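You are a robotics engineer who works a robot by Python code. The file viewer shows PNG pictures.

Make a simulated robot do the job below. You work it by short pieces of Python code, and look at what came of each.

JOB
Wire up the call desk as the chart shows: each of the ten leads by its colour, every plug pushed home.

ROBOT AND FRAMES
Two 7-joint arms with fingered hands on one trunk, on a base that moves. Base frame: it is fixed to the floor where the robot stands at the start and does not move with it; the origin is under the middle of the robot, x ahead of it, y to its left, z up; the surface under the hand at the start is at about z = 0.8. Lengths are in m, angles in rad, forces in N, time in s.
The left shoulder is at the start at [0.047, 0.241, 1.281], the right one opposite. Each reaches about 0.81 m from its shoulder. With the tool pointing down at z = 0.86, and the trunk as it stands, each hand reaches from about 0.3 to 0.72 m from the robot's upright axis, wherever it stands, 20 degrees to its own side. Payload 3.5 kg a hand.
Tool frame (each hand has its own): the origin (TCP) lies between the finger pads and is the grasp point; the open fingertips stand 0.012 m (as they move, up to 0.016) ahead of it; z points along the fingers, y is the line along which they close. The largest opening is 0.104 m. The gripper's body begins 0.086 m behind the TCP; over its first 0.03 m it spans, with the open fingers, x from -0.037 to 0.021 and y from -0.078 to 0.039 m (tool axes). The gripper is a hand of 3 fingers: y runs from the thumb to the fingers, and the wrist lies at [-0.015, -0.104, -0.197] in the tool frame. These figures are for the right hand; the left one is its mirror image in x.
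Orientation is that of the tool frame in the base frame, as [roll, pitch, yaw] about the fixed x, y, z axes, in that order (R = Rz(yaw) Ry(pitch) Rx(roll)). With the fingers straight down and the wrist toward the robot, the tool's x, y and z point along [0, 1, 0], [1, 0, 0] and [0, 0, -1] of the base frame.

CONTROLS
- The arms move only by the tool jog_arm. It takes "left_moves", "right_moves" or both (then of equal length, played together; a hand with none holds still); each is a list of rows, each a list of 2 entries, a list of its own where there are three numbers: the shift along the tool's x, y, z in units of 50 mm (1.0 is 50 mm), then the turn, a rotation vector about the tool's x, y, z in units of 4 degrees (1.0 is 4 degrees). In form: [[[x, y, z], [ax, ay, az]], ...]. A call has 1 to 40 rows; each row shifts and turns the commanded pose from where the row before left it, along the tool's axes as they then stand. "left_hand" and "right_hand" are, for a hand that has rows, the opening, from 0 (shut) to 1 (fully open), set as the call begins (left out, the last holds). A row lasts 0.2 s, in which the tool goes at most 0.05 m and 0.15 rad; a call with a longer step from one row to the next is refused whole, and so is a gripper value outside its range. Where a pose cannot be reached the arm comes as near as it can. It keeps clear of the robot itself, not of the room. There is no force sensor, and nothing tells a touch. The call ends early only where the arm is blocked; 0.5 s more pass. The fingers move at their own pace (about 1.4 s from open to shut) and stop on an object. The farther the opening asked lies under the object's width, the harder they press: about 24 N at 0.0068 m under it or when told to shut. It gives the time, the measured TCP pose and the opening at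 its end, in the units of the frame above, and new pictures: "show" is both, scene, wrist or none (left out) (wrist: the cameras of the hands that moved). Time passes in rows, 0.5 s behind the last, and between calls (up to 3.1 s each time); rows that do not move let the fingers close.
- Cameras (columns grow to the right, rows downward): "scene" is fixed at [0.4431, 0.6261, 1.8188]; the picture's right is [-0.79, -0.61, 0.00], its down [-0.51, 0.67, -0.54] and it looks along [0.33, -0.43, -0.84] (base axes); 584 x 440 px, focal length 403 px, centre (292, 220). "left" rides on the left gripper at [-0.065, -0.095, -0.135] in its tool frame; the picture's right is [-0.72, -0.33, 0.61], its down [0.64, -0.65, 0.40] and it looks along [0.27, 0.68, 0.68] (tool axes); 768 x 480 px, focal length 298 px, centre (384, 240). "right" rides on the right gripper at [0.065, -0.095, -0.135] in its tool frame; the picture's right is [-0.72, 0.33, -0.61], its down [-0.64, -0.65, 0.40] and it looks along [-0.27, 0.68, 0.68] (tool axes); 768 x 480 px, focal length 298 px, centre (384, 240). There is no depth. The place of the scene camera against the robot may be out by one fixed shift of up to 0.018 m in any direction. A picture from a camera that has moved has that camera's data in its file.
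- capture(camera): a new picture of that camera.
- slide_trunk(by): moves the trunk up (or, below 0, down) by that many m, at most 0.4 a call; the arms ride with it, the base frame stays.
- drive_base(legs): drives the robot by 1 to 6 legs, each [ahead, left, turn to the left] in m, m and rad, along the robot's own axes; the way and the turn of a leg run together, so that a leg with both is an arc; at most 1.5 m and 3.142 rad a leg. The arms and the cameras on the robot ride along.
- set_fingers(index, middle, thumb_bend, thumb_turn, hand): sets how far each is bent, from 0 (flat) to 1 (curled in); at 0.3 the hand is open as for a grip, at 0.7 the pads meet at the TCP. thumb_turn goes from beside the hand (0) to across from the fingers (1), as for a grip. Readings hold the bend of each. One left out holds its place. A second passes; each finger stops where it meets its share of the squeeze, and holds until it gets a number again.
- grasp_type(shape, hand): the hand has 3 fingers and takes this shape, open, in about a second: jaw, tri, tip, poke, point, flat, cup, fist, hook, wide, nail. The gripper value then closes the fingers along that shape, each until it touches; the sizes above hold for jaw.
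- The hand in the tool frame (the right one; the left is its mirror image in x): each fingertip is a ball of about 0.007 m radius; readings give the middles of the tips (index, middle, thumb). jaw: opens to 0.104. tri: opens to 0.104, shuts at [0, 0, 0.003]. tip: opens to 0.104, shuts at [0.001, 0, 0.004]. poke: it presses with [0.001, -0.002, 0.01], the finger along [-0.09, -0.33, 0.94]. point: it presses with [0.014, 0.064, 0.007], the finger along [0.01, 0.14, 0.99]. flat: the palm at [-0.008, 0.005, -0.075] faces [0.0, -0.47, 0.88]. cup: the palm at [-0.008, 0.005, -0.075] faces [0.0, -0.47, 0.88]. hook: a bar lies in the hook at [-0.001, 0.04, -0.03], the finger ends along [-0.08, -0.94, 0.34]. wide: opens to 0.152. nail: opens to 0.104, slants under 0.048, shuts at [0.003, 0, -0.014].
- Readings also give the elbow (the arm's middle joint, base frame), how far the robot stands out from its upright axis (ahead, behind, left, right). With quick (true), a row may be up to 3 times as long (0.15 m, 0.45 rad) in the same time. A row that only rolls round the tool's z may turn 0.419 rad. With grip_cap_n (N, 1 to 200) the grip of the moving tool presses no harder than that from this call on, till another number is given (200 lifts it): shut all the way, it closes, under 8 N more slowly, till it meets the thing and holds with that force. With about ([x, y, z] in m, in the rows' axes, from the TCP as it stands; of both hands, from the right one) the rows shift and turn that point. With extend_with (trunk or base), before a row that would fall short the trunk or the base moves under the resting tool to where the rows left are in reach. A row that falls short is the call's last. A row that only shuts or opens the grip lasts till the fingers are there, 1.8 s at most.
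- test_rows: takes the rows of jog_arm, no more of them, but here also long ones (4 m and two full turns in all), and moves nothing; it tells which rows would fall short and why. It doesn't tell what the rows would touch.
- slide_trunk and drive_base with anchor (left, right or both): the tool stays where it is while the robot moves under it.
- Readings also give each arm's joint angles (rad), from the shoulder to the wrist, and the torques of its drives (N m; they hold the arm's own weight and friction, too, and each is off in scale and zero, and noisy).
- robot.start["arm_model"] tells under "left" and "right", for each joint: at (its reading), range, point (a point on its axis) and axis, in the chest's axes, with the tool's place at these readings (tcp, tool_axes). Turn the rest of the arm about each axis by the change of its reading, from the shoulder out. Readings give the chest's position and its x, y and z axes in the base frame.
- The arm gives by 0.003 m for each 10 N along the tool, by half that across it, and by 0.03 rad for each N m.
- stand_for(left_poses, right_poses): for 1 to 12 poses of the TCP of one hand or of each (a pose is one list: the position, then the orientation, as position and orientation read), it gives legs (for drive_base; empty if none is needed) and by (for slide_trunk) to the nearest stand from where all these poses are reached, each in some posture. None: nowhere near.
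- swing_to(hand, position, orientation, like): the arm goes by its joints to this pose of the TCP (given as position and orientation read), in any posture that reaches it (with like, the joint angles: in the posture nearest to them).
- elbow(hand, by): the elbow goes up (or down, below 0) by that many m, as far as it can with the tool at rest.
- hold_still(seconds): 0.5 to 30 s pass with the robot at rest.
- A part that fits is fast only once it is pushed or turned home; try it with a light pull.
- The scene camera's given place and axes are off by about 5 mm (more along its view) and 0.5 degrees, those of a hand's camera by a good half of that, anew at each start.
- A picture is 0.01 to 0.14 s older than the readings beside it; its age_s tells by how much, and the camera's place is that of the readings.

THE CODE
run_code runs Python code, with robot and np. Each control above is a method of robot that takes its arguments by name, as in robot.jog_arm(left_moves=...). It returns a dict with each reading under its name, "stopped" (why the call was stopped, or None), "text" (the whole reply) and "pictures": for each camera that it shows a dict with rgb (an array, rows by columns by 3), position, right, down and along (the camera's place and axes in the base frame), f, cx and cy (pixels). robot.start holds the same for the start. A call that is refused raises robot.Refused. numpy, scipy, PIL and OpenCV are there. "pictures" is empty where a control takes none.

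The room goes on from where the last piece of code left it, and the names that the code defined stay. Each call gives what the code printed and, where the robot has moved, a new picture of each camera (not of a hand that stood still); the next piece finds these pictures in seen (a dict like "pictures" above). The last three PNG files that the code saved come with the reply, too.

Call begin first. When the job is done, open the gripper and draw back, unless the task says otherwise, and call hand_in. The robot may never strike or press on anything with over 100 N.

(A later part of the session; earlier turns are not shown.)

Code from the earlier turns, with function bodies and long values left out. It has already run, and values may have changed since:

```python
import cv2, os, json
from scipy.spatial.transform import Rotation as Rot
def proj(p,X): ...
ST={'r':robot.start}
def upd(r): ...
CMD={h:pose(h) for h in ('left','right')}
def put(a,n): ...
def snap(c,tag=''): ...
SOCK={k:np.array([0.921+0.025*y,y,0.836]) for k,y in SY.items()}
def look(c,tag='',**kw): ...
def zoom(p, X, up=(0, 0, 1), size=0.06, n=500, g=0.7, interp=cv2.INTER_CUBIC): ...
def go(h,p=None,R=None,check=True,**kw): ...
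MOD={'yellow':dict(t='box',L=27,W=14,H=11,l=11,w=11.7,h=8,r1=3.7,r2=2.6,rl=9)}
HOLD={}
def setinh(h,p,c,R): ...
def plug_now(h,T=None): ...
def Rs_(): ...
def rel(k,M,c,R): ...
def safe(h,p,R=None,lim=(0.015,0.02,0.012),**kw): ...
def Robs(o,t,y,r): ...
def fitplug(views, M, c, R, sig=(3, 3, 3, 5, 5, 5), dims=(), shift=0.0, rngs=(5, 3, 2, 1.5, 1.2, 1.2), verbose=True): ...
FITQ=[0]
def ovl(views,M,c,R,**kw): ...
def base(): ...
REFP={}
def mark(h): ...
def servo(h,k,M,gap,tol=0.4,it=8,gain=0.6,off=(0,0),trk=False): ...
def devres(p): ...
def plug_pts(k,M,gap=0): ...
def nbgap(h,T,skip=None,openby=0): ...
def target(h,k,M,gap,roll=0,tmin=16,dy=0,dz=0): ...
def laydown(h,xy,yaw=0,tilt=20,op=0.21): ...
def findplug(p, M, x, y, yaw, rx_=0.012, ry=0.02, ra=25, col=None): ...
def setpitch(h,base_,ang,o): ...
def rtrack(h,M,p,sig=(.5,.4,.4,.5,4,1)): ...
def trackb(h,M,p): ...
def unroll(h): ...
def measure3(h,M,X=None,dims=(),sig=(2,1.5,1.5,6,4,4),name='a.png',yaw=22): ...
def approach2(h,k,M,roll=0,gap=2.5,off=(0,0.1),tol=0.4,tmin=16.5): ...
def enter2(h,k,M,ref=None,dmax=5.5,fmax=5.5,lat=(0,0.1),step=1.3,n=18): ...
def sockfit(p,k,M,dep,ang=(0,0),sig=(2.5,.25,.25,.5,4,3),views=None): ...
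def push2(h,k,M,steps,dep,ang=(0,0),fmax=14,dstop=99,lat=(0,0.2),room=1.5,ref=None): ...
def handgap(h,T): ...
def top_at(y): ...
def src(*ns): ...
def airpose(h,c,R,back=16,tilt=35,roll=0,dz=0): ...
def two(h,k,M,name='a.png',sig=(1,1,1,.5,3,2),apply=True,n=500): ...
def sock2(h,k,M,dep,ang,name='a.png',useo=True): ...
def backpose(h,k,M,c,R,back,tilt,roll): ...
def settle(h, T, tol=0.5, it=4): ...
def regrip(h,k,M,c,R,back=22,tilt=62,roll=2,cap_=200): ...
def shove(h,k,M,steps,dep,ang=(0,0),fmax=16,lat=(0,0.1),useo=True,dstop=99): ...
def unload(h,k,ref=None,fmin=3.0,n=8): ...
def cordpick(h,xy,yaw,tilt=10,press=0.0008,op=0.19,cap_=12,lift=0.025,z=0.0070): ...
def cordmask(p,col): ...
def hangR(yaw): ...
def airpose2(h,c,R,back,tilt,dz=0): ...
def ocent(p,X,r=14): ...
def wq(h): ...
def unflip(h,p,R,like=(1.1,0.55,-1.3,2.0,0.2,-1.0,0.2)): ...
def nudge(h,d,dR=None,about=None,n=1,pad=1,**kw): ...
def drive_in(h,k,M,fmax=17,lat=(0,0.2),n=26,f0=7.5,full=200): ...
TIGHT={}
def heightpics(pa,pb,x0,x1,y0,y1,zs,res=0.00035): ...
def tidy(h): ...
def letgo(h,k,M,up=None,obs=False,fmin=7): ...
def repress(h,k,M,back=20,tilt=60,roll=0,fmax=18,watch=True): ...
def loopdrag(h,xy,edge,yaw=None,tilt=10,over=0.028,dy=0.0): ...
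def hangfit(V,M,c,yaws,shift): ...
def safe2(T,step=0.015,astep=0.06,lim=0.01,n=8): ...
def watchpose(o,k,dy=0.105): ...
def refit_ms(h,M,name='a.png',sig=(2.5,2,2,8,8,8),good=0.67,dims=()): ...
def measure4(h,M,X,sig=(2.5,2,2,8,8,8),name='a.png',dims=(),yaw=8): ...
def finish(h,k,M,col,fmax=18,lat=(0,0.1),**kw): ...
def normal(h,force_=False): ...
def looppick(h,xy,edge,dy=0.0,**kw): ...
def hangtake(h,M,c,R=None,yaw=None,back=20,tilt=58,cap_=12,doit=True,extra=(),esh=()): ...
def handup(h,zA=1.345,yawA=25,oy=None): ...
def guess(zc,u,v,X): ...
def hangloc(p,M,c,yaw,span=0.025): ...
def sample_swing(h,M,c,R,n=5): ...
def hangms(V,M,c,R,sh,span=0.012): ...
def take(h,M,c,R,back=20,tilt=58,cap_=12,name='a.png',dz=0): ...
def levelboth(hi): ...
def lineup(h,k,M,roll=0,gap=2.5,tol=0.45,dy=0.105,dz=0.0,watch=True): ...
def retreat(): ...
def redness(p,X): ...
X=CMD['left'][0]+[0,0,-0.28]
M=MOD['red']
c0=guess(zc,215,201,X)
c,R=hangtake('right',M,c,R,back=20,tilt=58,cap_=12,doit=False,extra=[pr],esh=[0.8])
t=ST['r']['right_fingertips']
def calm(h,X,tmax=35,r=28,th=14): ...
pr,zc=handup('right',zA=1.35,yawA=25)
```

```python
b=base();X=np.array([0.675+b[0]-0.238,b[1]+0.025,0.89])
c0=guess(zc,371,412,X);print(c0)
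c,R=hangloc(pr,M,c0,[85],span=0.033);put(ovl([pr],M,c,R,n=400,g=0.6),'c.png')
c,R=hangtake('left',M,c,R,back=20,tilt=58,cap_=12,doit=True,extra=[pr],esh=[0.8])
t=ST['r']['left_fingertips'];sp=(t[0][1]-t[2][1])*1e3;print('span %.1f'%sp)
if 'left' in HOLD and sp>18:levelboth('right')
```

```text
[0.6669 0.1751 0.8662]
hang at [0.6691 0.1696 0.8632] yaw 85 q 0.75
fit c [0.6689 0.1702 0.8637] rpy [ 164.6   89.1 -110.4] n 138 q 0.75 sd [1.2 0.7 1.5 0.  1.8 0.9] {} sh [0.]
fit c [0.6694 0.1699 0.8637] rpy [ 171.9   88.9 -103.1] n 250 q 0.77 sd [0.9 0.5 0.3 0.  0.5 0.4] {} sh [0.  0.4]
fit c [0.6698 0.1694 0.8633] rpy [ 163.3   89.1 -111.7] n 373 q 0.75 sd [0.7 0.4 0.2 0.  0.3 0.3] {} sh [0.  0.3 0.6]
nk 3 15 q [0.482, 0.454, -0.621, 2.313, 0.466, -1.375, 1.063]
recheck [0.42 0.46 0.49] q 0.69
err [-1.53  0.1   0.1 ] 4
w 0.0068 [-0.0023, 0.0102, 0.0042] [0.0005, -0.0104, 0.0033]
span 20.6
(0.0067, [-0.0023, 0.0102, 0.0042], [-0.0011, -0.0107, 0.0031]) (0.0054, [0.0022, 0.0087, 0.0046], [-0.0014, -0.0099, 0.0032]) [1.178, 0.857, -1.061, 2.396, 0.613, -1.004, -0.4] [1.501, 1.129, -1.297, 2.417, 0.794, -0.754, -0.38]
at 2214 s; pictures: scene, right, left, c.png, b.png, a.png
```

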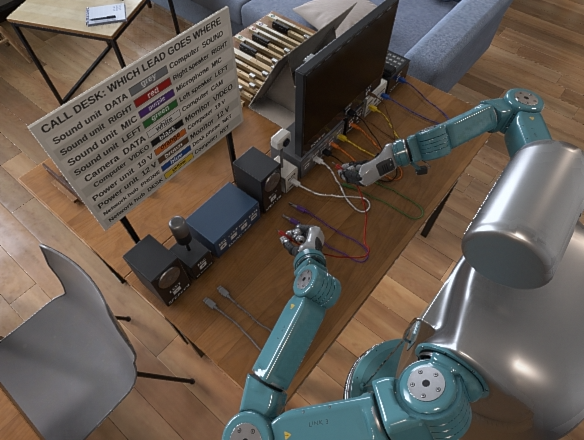

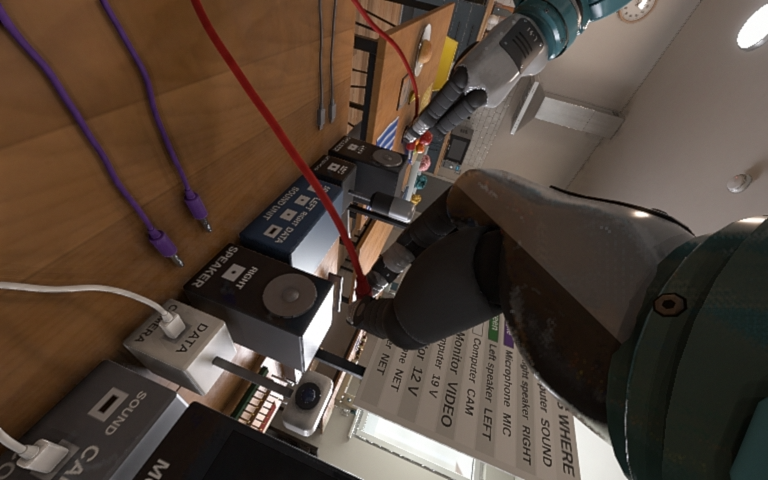

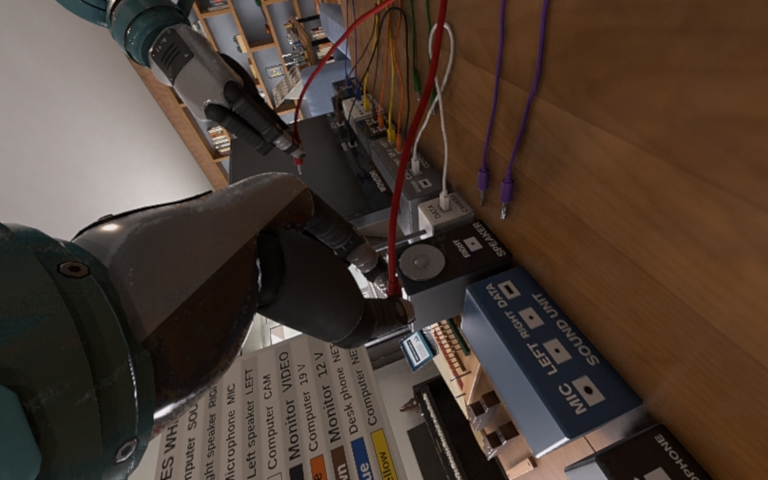

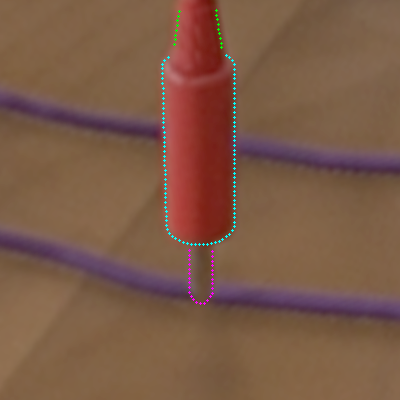

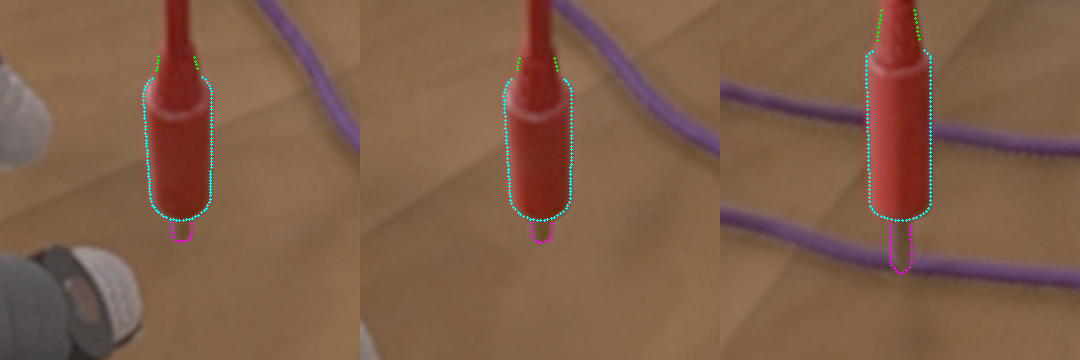

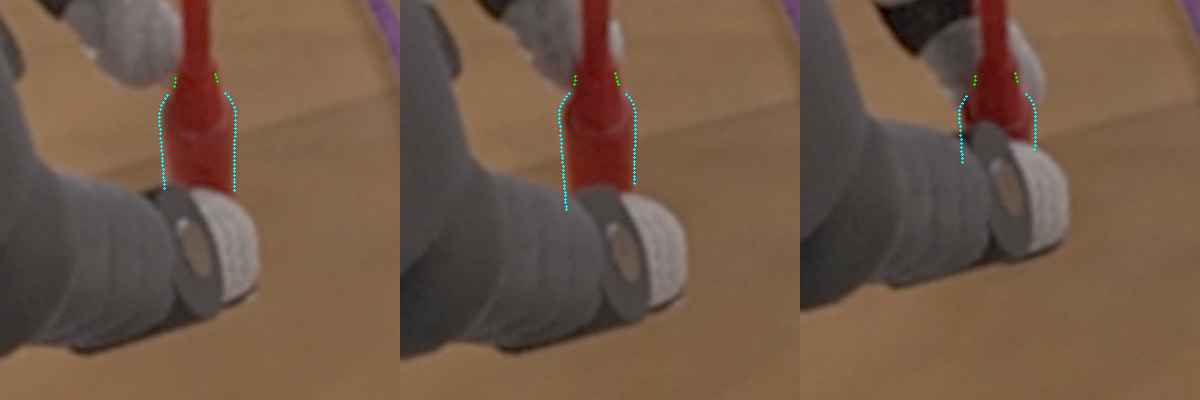

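```python
r=measure4('right',M,[0.755,0.11,0.93])
```

```text
nk [24, 29, 23]
starts 2.9 s
fit c [0.7529 0.111  0.9333] rpy [ -0.4 -11.8   9.8] n 490 q 0.72 sd [0.3 0.3 0.2 0.  0.3 0.3] {} sh [0.  0.2 0.5]
in hand (roll,pitch,yaw vs tilt 35): [ 0.3 11.6  1.6] [-11.4   0.5  16.9]
(0.0076, [0.0022, 0.0087, 0.0046], [-0.0014, -0.0099, 0.0022]) tilt 46.6 back 17.9
at 2226 s; pictures: scene, right, left, a.png
```

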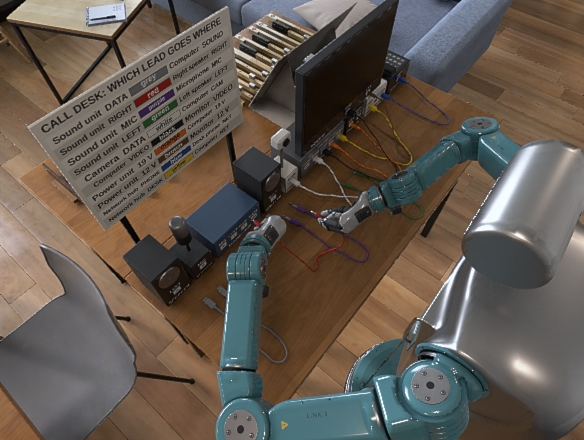

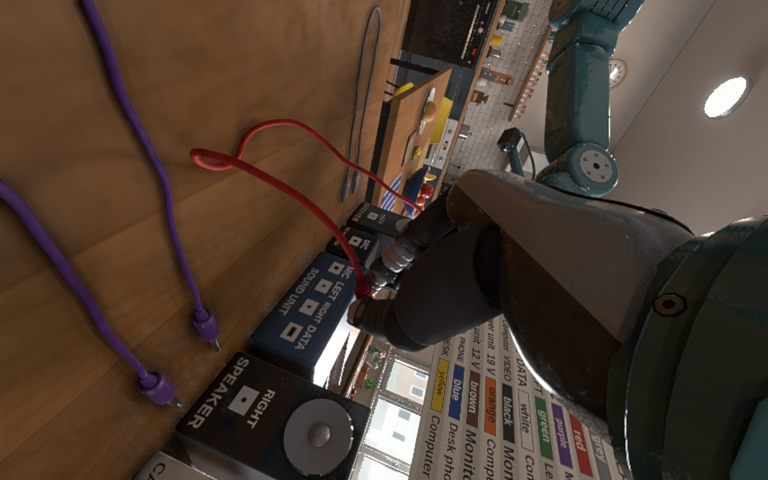

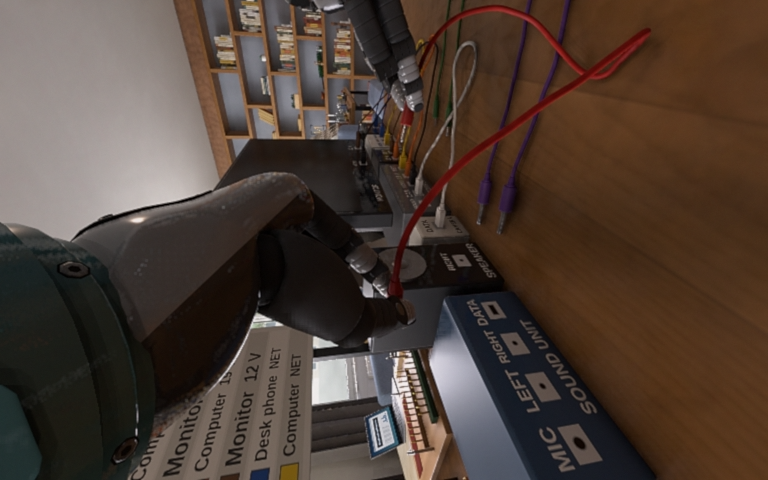

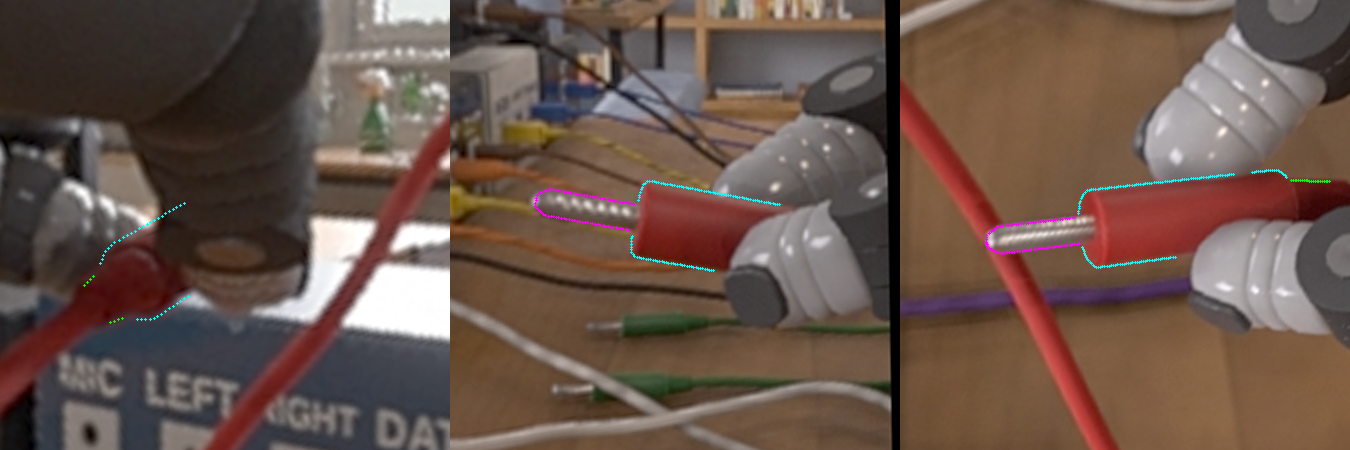

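```python
res=lineup('right','spkR',M);print(wq('right'),wq('left'))
```

```text
at home: neighbours {'cam': 44.5} face 9.8 desk 31.1
q [1.358, 0.557, -1.527, 1.536, 0.801, -0.461, -0.522] slip [-0.23 -0.02]
  servo [-3.29  0.42  0.49] [0.1 0.2] 28 sd 0.21 
two: tip [-2.63  0.58  0.37] [0.  0.5] q 0.66 was [-3.29  0.43  0.49] w 0.0065
(0.0065, [0.0022, 0.0087, 0.0046], [0.0001, -0.0093, 0.0019]) (0.0058, [-0.0011, 0.0106, 0.0034], [0.0003, -0.0107, 0.0033])
at 2232 s; pictures: scene, right, left, b.png
```

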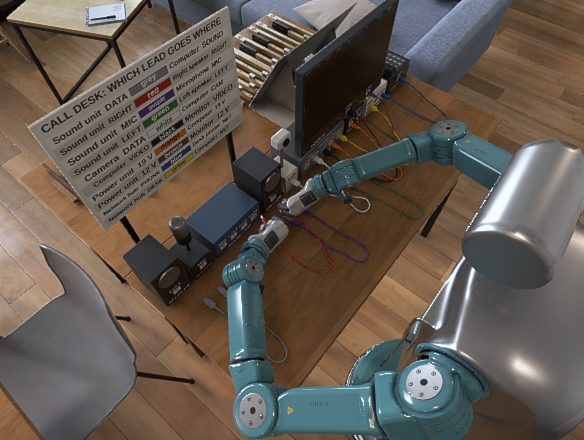

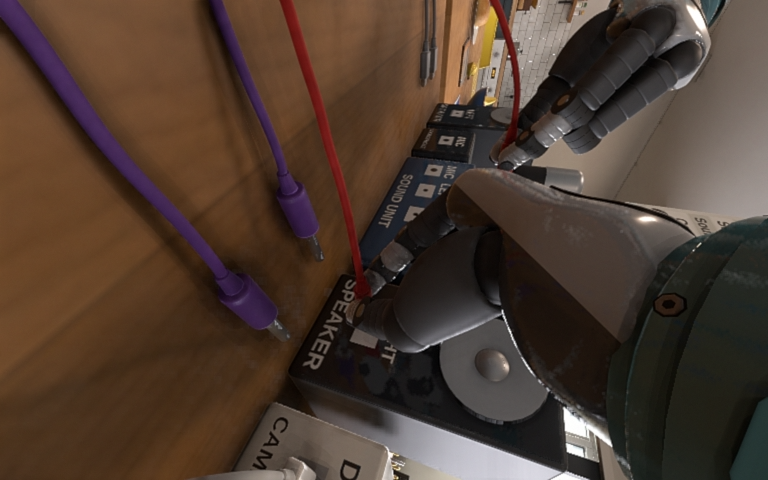

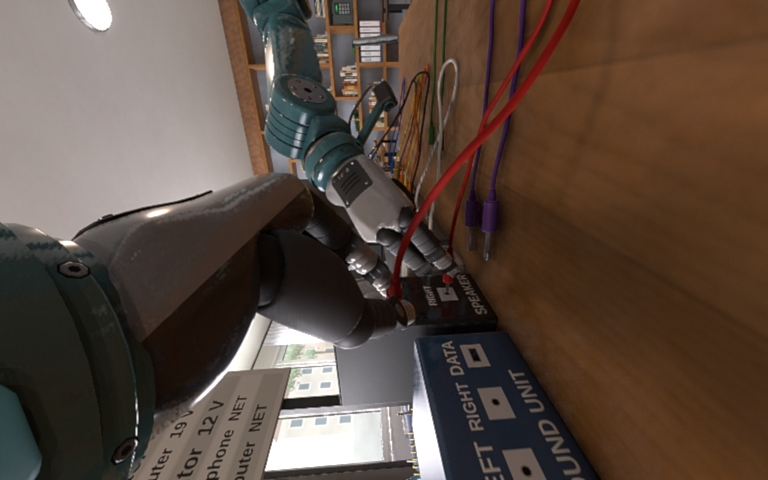

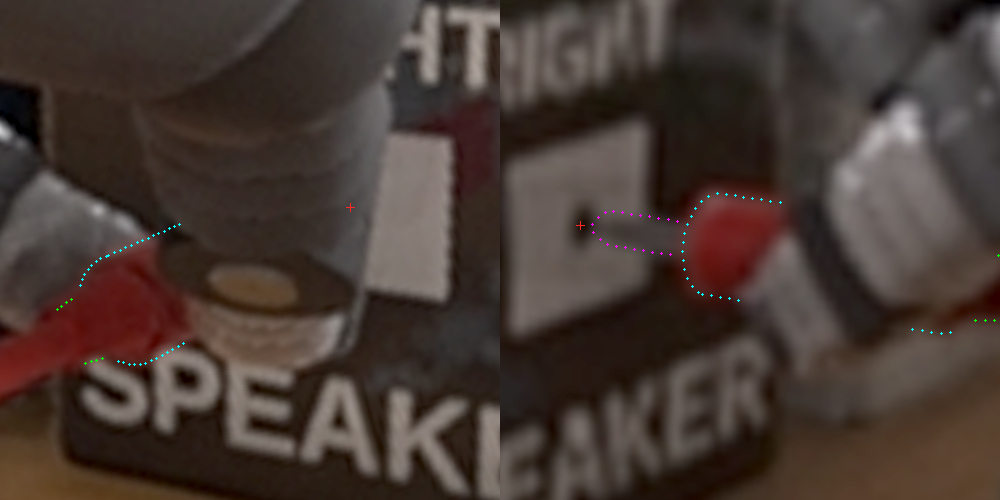

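```python
g=finish('right','spkR',M,'red',lat=(-0.1,0.15),fmax=17);print(g)
```

```text
tool [-1.9  0.5  0.4] F [-1.2 -0.8  0.9] w 0.0065 x 0.0022 0.0001 span 18.0 29
tool [ 0.4 -0.2 -0.3] F [ 0.3  0.5 -0.3] w 0.0065 x 0.0022 0.0001 span 18.0 28
tool [ 1.8 -0.1 -0.4] F [ 0.6  0.3 -0.4] w 0.0065 x 0.0022 0.0001 span 18.0 28
tool [2.7 0.  0.6] F [ 0.6 -0.5  0.4] w 0.0065 x 0.0022 0.0001 span 18.0 30
tool [4.2 0.1 0. ] F [ 3.  -0.8  0.5] w 0.0053 x 0.0012 -0.0002 span 19.1 30
tool [ 6.6 -0.1  0.4] F [ 3.5 -0.3 -0.2] w 0.0053 x 0.0012 -0.0002 span 19.1 31
tool [ 7.5 -0.   0.7] F [ 4.5 -0.9  0.7] w 0.0053 x 0.0012 -0.0002 span 19.1 32
tool [ 8.8  0.3 -0.1] F [ 6.9 -1.   0.5] w 0.0054 x 0.0012 -0.0002 span 19.1 31
tool [ 9.7  0.2 -0.2] F [ 9.4 -0.8  0.3] w 0.0054 x 0.0012 -0.0002 span 19.1 32
tool [11.   0.9  0.2] F [12.6  0.2 -0.4] w 0.0059 x 0.0012 0.0002 span 18.0 33
tool [13.7  0.7 -0. ] F [10.2  0.2 -0.2] w 0.0058 x 0.0012 0.0002 span 18.0 34
tool [14.7  0.7  0.4] F [12.2 -0.7  1.4] w 0.0055 x 0.0012 0.0 span 18.8 36
tool [15.   0.7  0.1] F [16.4 -0.5  0.3] w 0.0055 x 0.0012 0.0 span 18.8 34
tool [16.2  0.6  0.3] F [17.8 -1.2 -0.3] w 0.0056 x 0.0012 0.001 span 19.7 36
force
  unload [17.8 -1.2 -0.3]
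  unload [ 7.9 -2.9 -0.4]
spkR tip rel mm (in,left,up) [13.4  -0.12  0.03] roll,pitch(down+),yaw [0.  0.4 0.3]
GAP 0.20 q 0.59 50 32
0.199356458962896
at 2245 s; pictures: scene, right, a.png
```

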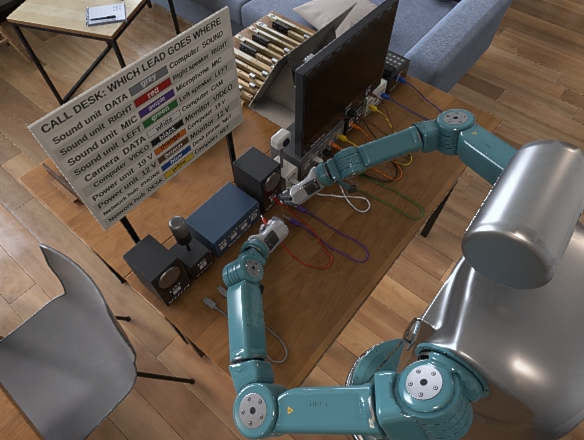

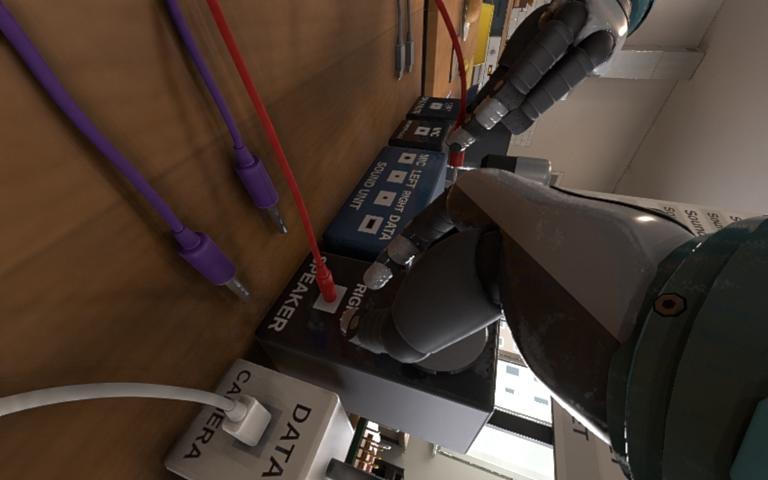

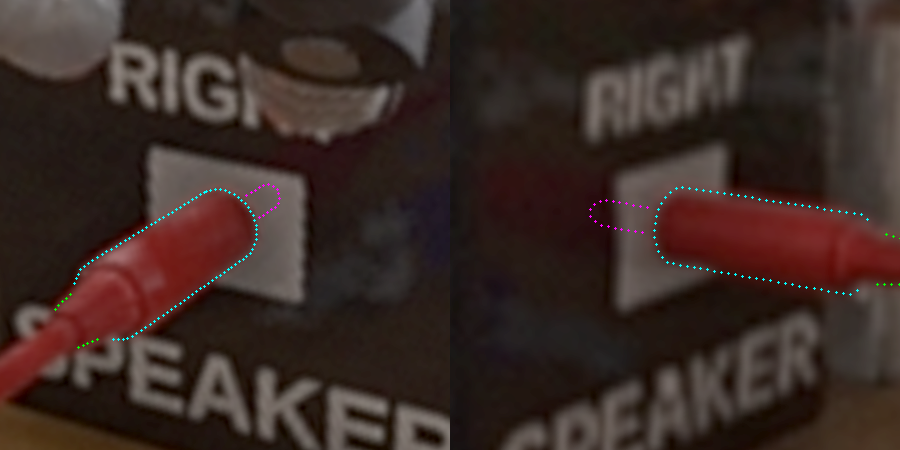

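```python
safe('right',CMD['right'][0]+[-0.05,-0.02,0.06],lim=(0.002,0.012,0.004),step=0.015,grip=0.22)
r=measure4('left',M,[0.755,0.23,0.93])
```

```text
nk [37, 49, 37]
starts 4.2 s
fit c [0.7555 0.2278 0.9328] rpy [ -0.2 -10.3  -6.8] n 565 q 0.75 sd [0.3 0.3 0.2 0.  0.2 0.2] {} sh [0.  0.6 0.5]
in hand (roll,pitch,yaw vs tilt 35): [ 0.3 12.1  1.2] [12.6  0.3 16.8]
(0.0072, [-0.0011, 0.0106, 0.0034], [0.0004, -0.0117, 0.0032]) tilt 47.1 back 18.7
at 2258 s; pictures: scene, right, left, a.png
```

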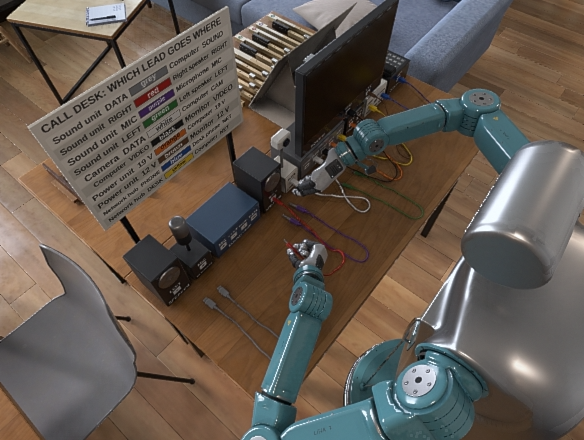

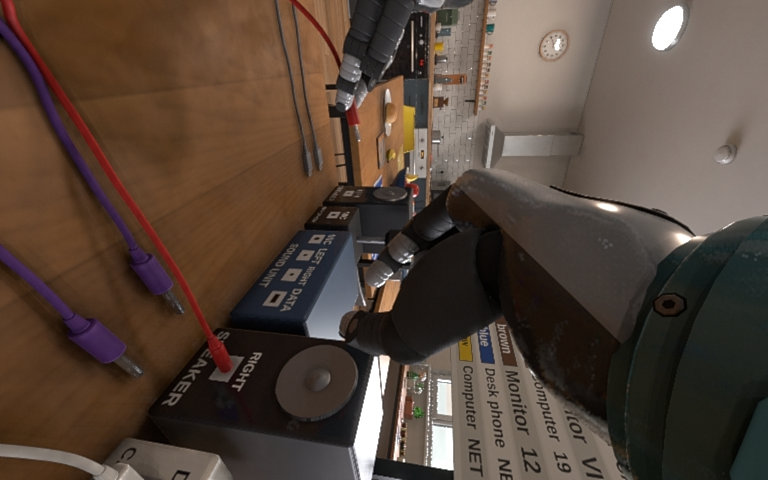

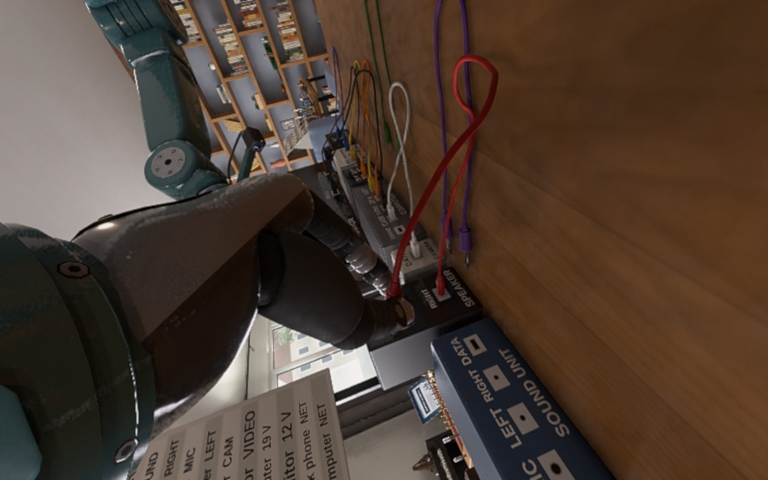

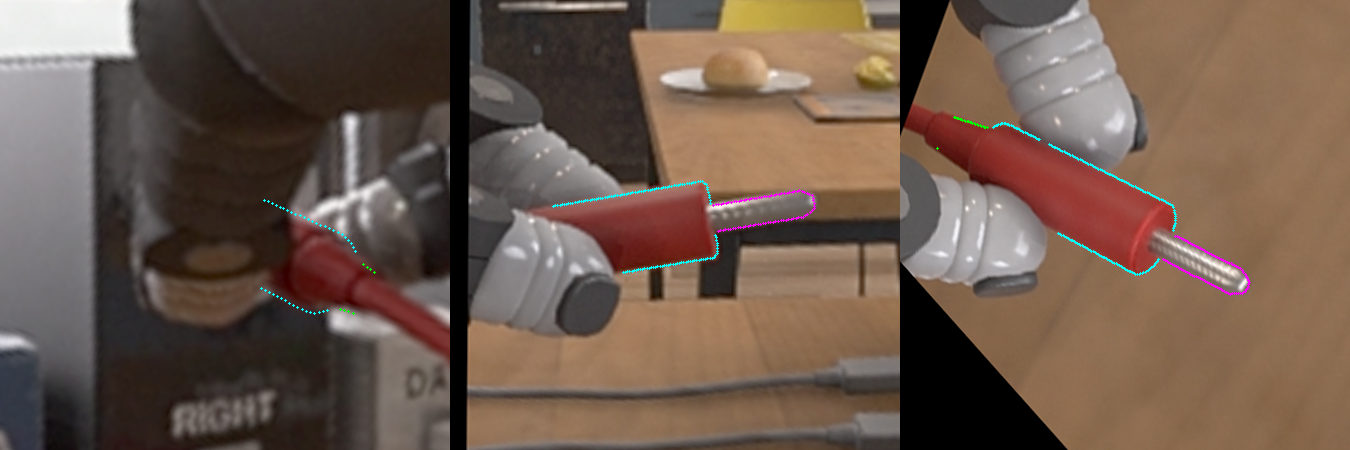

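```python
res=lineup('left','suRIGHT',M);print(wq('left'))
```

```text
at home: neighbours {'spkR': 90.9} face 10.0 desk 31.6
q [1.141, 0.548, -1.197, 1.518, 1.0, -0.574, -0.988] slip [0. 0.]
  servo [-3.54  1.01  1.  ] [-0.1 -0.1] 27 sd 0.13 
  servo [-4.43  0.11  0.11] [-0.1 -0.1] 27 sd 0.12 
  servo [-3.01 -0.   -0.08] [-0.1 -0.1] 27 sd 0.13 
two: tip [-2.13  0.42  1.56] [-1.8 -0.3] q 0.60 was [-3.01 -0.   -0.08] w 0.0071
(0.0071, [-0.0011, 0.0106, 0.0034], [0.0004, -0.0117, 0.0032])
at 2265 s; pictures: scene, right, left, b.png
```

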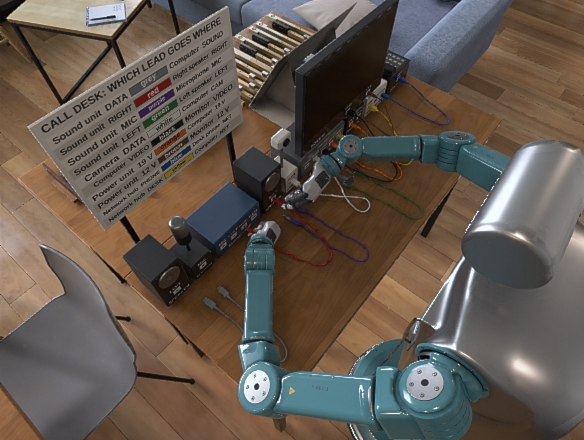

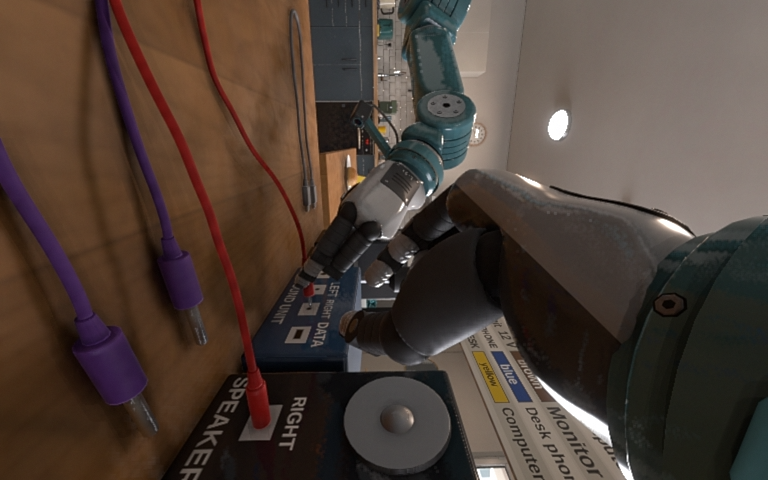

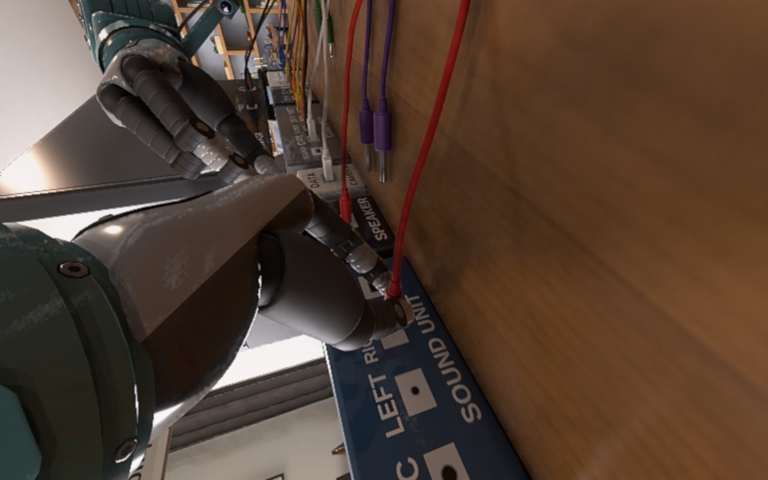

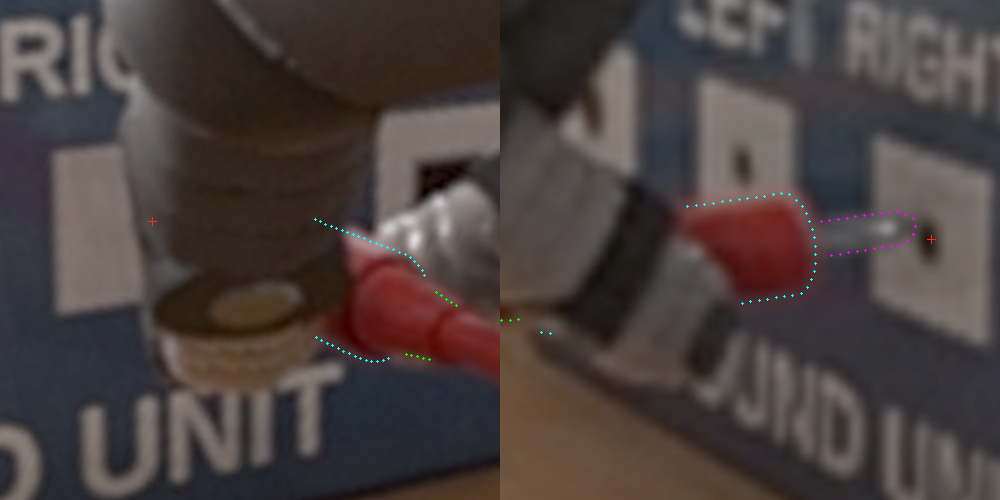

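```python
p,po=two('left','suRIGHT',M,apply=True,name=None)
p,d=servo('left','suRIGHT',M,2.2,tol=0.45,it=4,off=(0.1,0.1));REFP['left']=p
p,po=two('left','suRIGHT',M,apply=False,name='b.png')
```

```text
two: tip [-2.17  0.45  1.7 ] [-1.9 -0.2] q 0.56 was [-3.01 -0.   -0.08] w 0.0071
  servo [-2.17  0.45  1.7 ] [-1.9 -0.2] 27 sd 0.13 
  servo [-2.16  0.49  0.77] [-1.9 -0.2] 28 sd 0.13 
  servo [-1.58 -0.42  0.58] [-1.8 -0.3] 25 sd 0.13 
  servo [-2.11  0.38 -0.39] [-1.9 -0.2] 25 sd 0.13 
  servo [-2.21  0.42 -0.42] [-1.9 -0.3] 26 sd 0.13 
two: tip [-2.01  0.31 -0.28] [-2.  -0.4] q 0.58 was [-2.21  0.42 -0.42] w 0.0071
at 2267 s; pictures: scene, b.png
```

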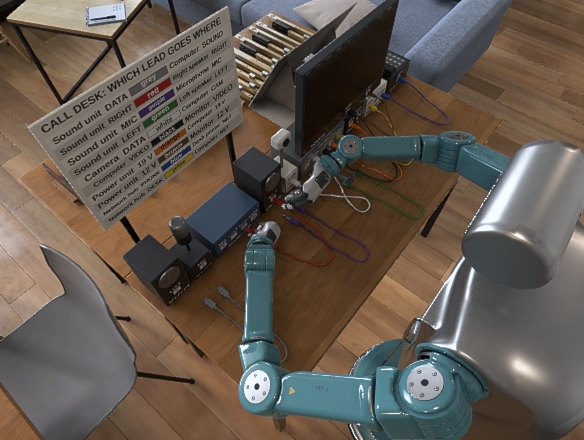

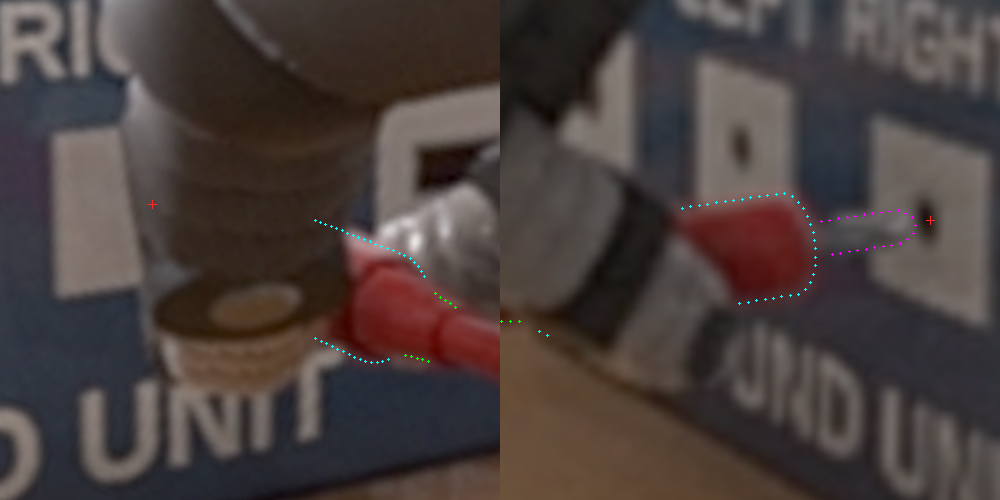

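```python
g=finish('left','suRIGHT',M,'red',lat=(0.1,0.0),fmax=17);print(g)
```

```text
tool [ 0.1  0.5 -0.1] F [ 0.8 -1.2 -0.5] w 0.0071 x -0.0011 0.0004 span 22.3 25
tool [ 0.8 -0.3 -0.2] F [ 1.  -0.8 -0.7] w 0.0071 x -0.0011 0.0004 span 22.3 25
tool [ 2.5 -0.1 -0.4] F [ 2.  -1.2 -0.6] w 0.0071 x -0.0011 0.0004 span 22.3 27
tool [4.3 0.2 0.7] F [ 2.5 -0.6  0. ] w 0.0076 x -0.0012 0.0004 span 20.8 23
tool [ 6.  -0.1  0.1] F [ 1.8 -1.3  0.5] w 0.0041 x -0.0023 0.0045 span 8.1 26
FINGER GAVE
gave
STILL HELD 5.040003847934414 [-3.2377 -3.5726] 0.29317121345683816
None
at 2272 s; pictures: scene, left, a.png
```

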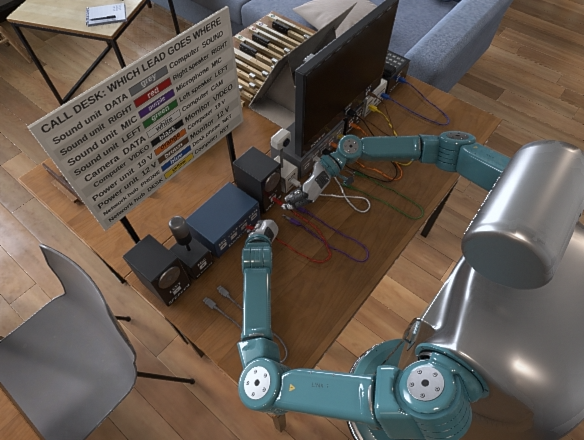

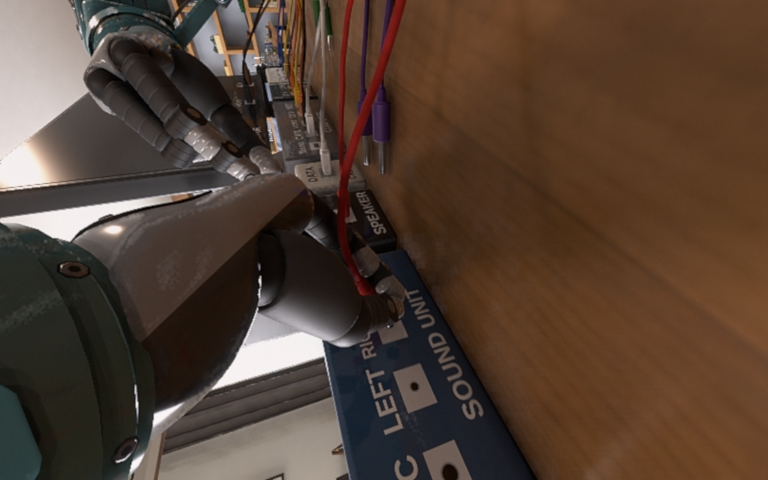

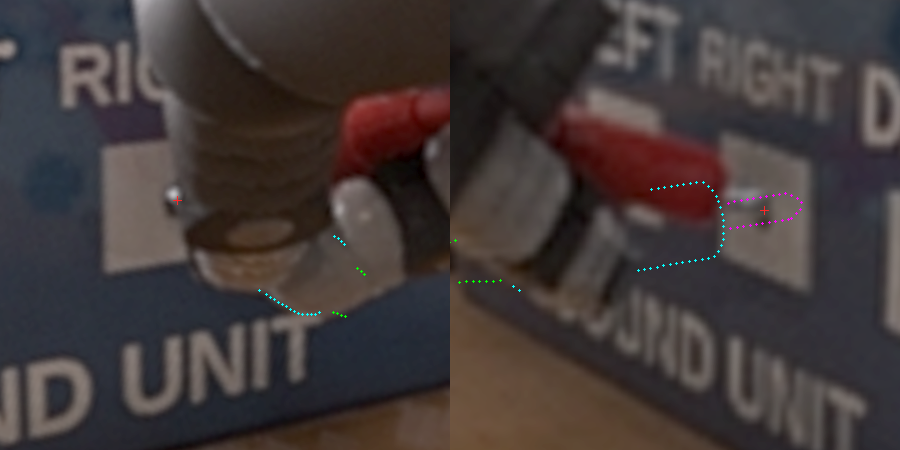

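```python
HOLD.pop('left',None);TIGHT['left']=False
safe('right',SOCK['suRIGHT']+[-0.062,-0.075,0.055],Robs('right',45,-15,-15),lim=(0.010,0.018,0.006),pad=1)
pl=look('left');pr=look('right');pl['other']=pr['tool'];pr['other']=pl['tool']
best=None
for pt in(10,20,30):
  for dp in(1,3,5):
    R0=Rs_()@Rot.from_euler('y',pt,degrees=True).as_matrix();c0=SOCK['suRIGHT']+R0[:,0]*(dp-M['l'])*1e-3
    m,c,R=fitplug([pr,pl],M,c0,R0,sig=(2,2,2,.5,8,8),shift=[0,0.3],rngs=(4,3,2,1.5,1.2),verbose=False)
    if best is None or FITQ[0]>best[0]:best=(FITQ[0],c,R)
q,c,R=best;print(q);rel('suRIGHT',M,c,R);put(ovl([pr,pl],M,c,R,n=600,size=0.07,g=0.6),'a.png');print(ST['r']['left_fingertips'],pl['tool'][1].T@(c-R[:,0]*0.028-pl['tool'][0]))
```

```text
0.7727913593375045
suRIGHT tip rel mm (in,left,up) [ 1.86  0.7  -1.  ] roll,pitch(down+),yaw [ 3.4 23.5  9.2]
[[-0.0023, 0.0029, 0.002], [0.0081, -0.0021, -0.0587], [0.0042, -0.0053, 0.0015]] [ 0.0068  0.0057 -0.0149]
at 2273 s; pictures: scene, right, a.png
```

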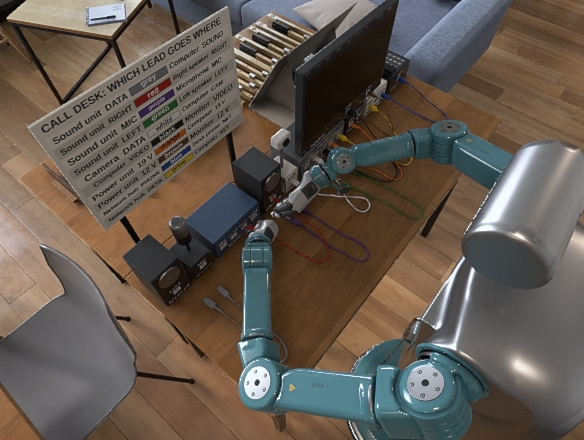

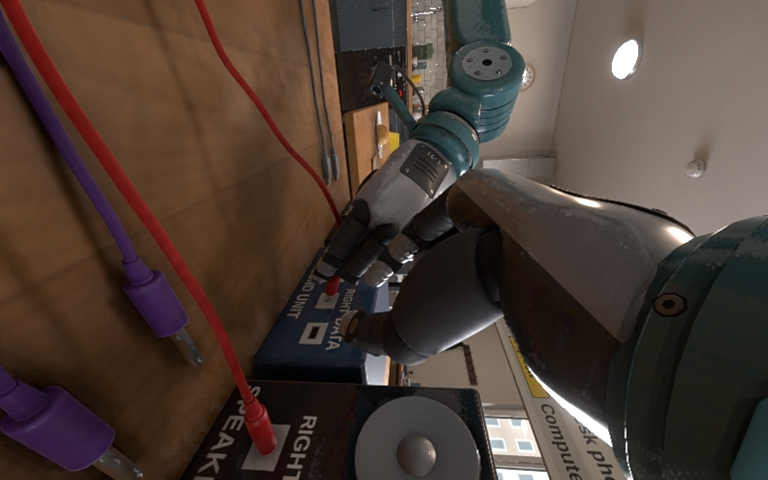

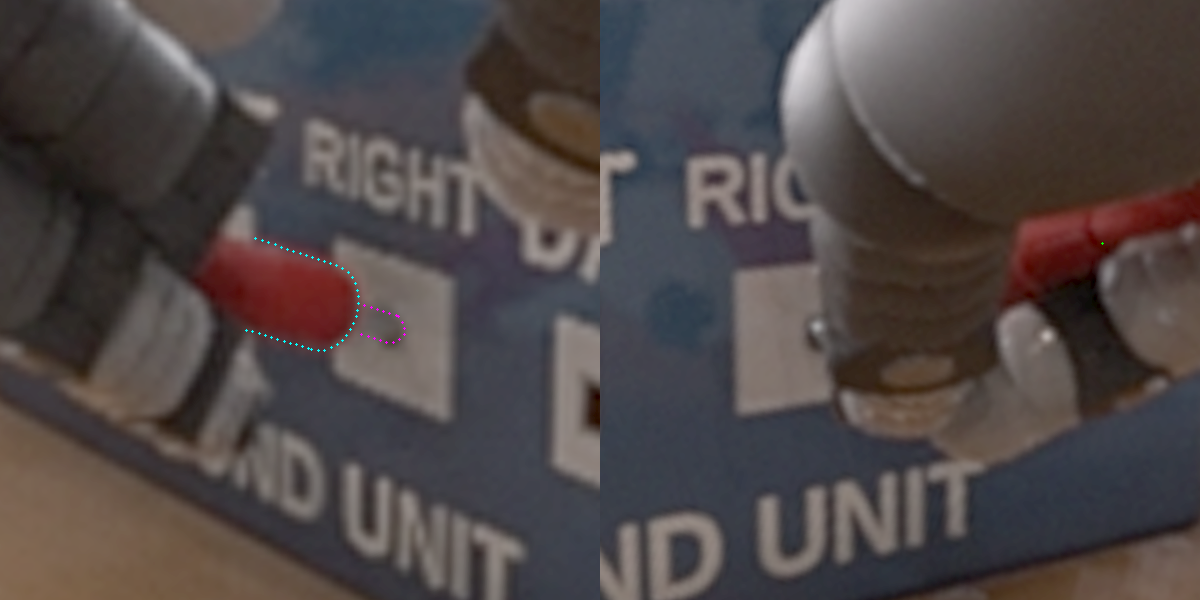

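```python
setinh('left',pl,c,R)
go('left',CMD['left'][0]-R[:,0]*0.012,step=0.003,check=False,pad=1);pl2=look('left');pr2=look('right')
c2,R2=plug_now('left',pl2['tool']);put(ovl([pr2,pl2],M,c2,R2,n=600,size=0.07,g=0.6),'a.png');print(ST['r']['left_fingertips'])
```

```text
[[-0.0021, 0.0011, 0.0034], [0.0092, -0.0023, -0.0495], [0.001, -0.0066, 0.0017]]
at 2275 s; pictures: scene, left, a.png
```

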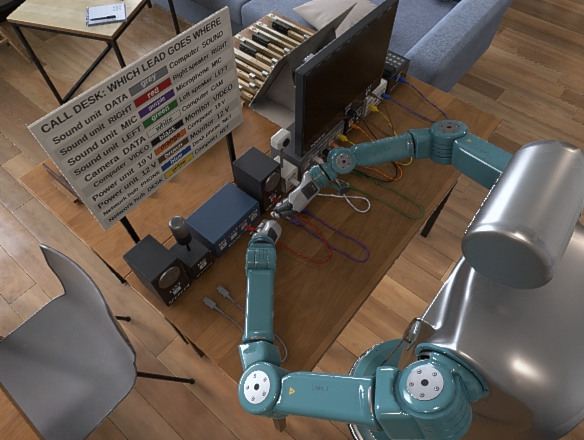

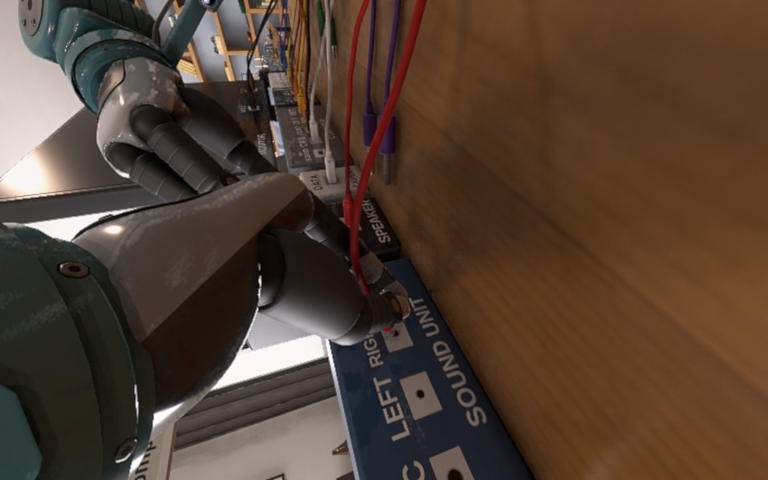

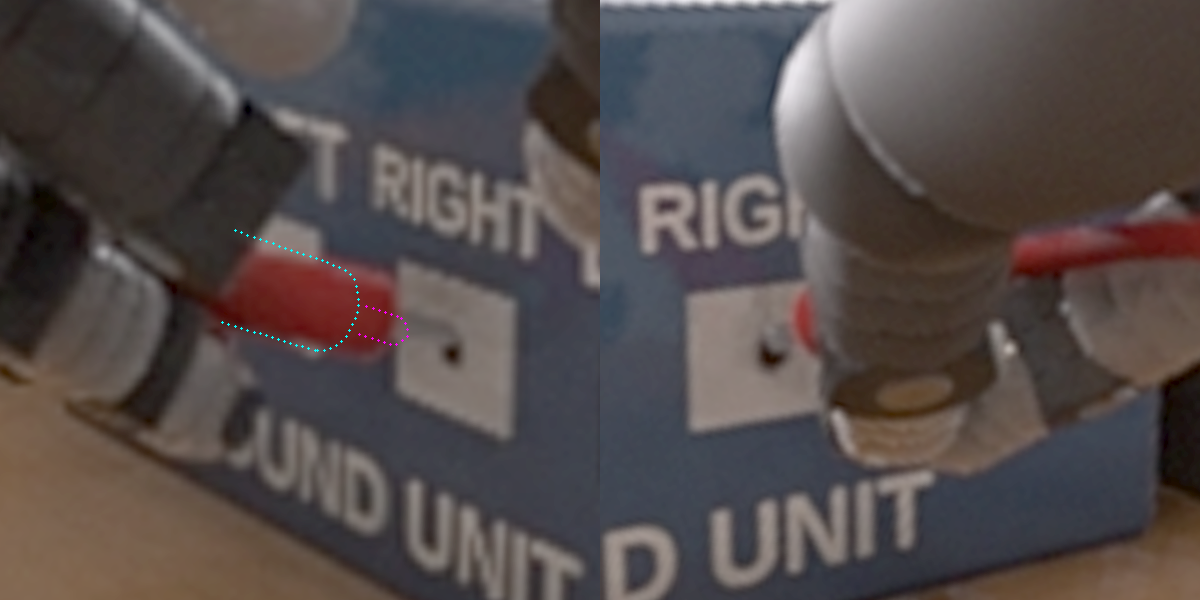

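```python
safe('right',CMD['right'][0]+[-0.01,-0.04,0.04],lim=(0.010,0.018,0.006))
go('left',CMD['left'][0]+[-0.04,0,0.01],step=0.005,check=False,pad=1);print(ST['r']['left_fingertips'])
safe('left',[0.76,0.225,0.92],step=0.008,pad=1);print(ST['r']['left_fingertips'])
safe('right',[0.85,0.16,0.93],Robs('right',45,-10,-10),pad=1,lim=(0.010,0.018,0.006));pr=look('right');pl=look('left')
put(np.hstack([zoom(p,CMD['left'][0],size=0.11,n=600,g=0.6)['rgb'] for p in(pr,pl)]),'a.png')
```

```text
[[-0.0046, -0.0102, -0.0004], [0.0093, -0.0025, -0.0592], [0.0059, 0.0029, -0.0008]]
[[-0.0036, -0.0118, -0.0023], [0.0093, -0.0025, -0.0592], [0.0049, 0.0049, -0.002]]
at 2282 s; pictures: scene, right, left, a.png
```

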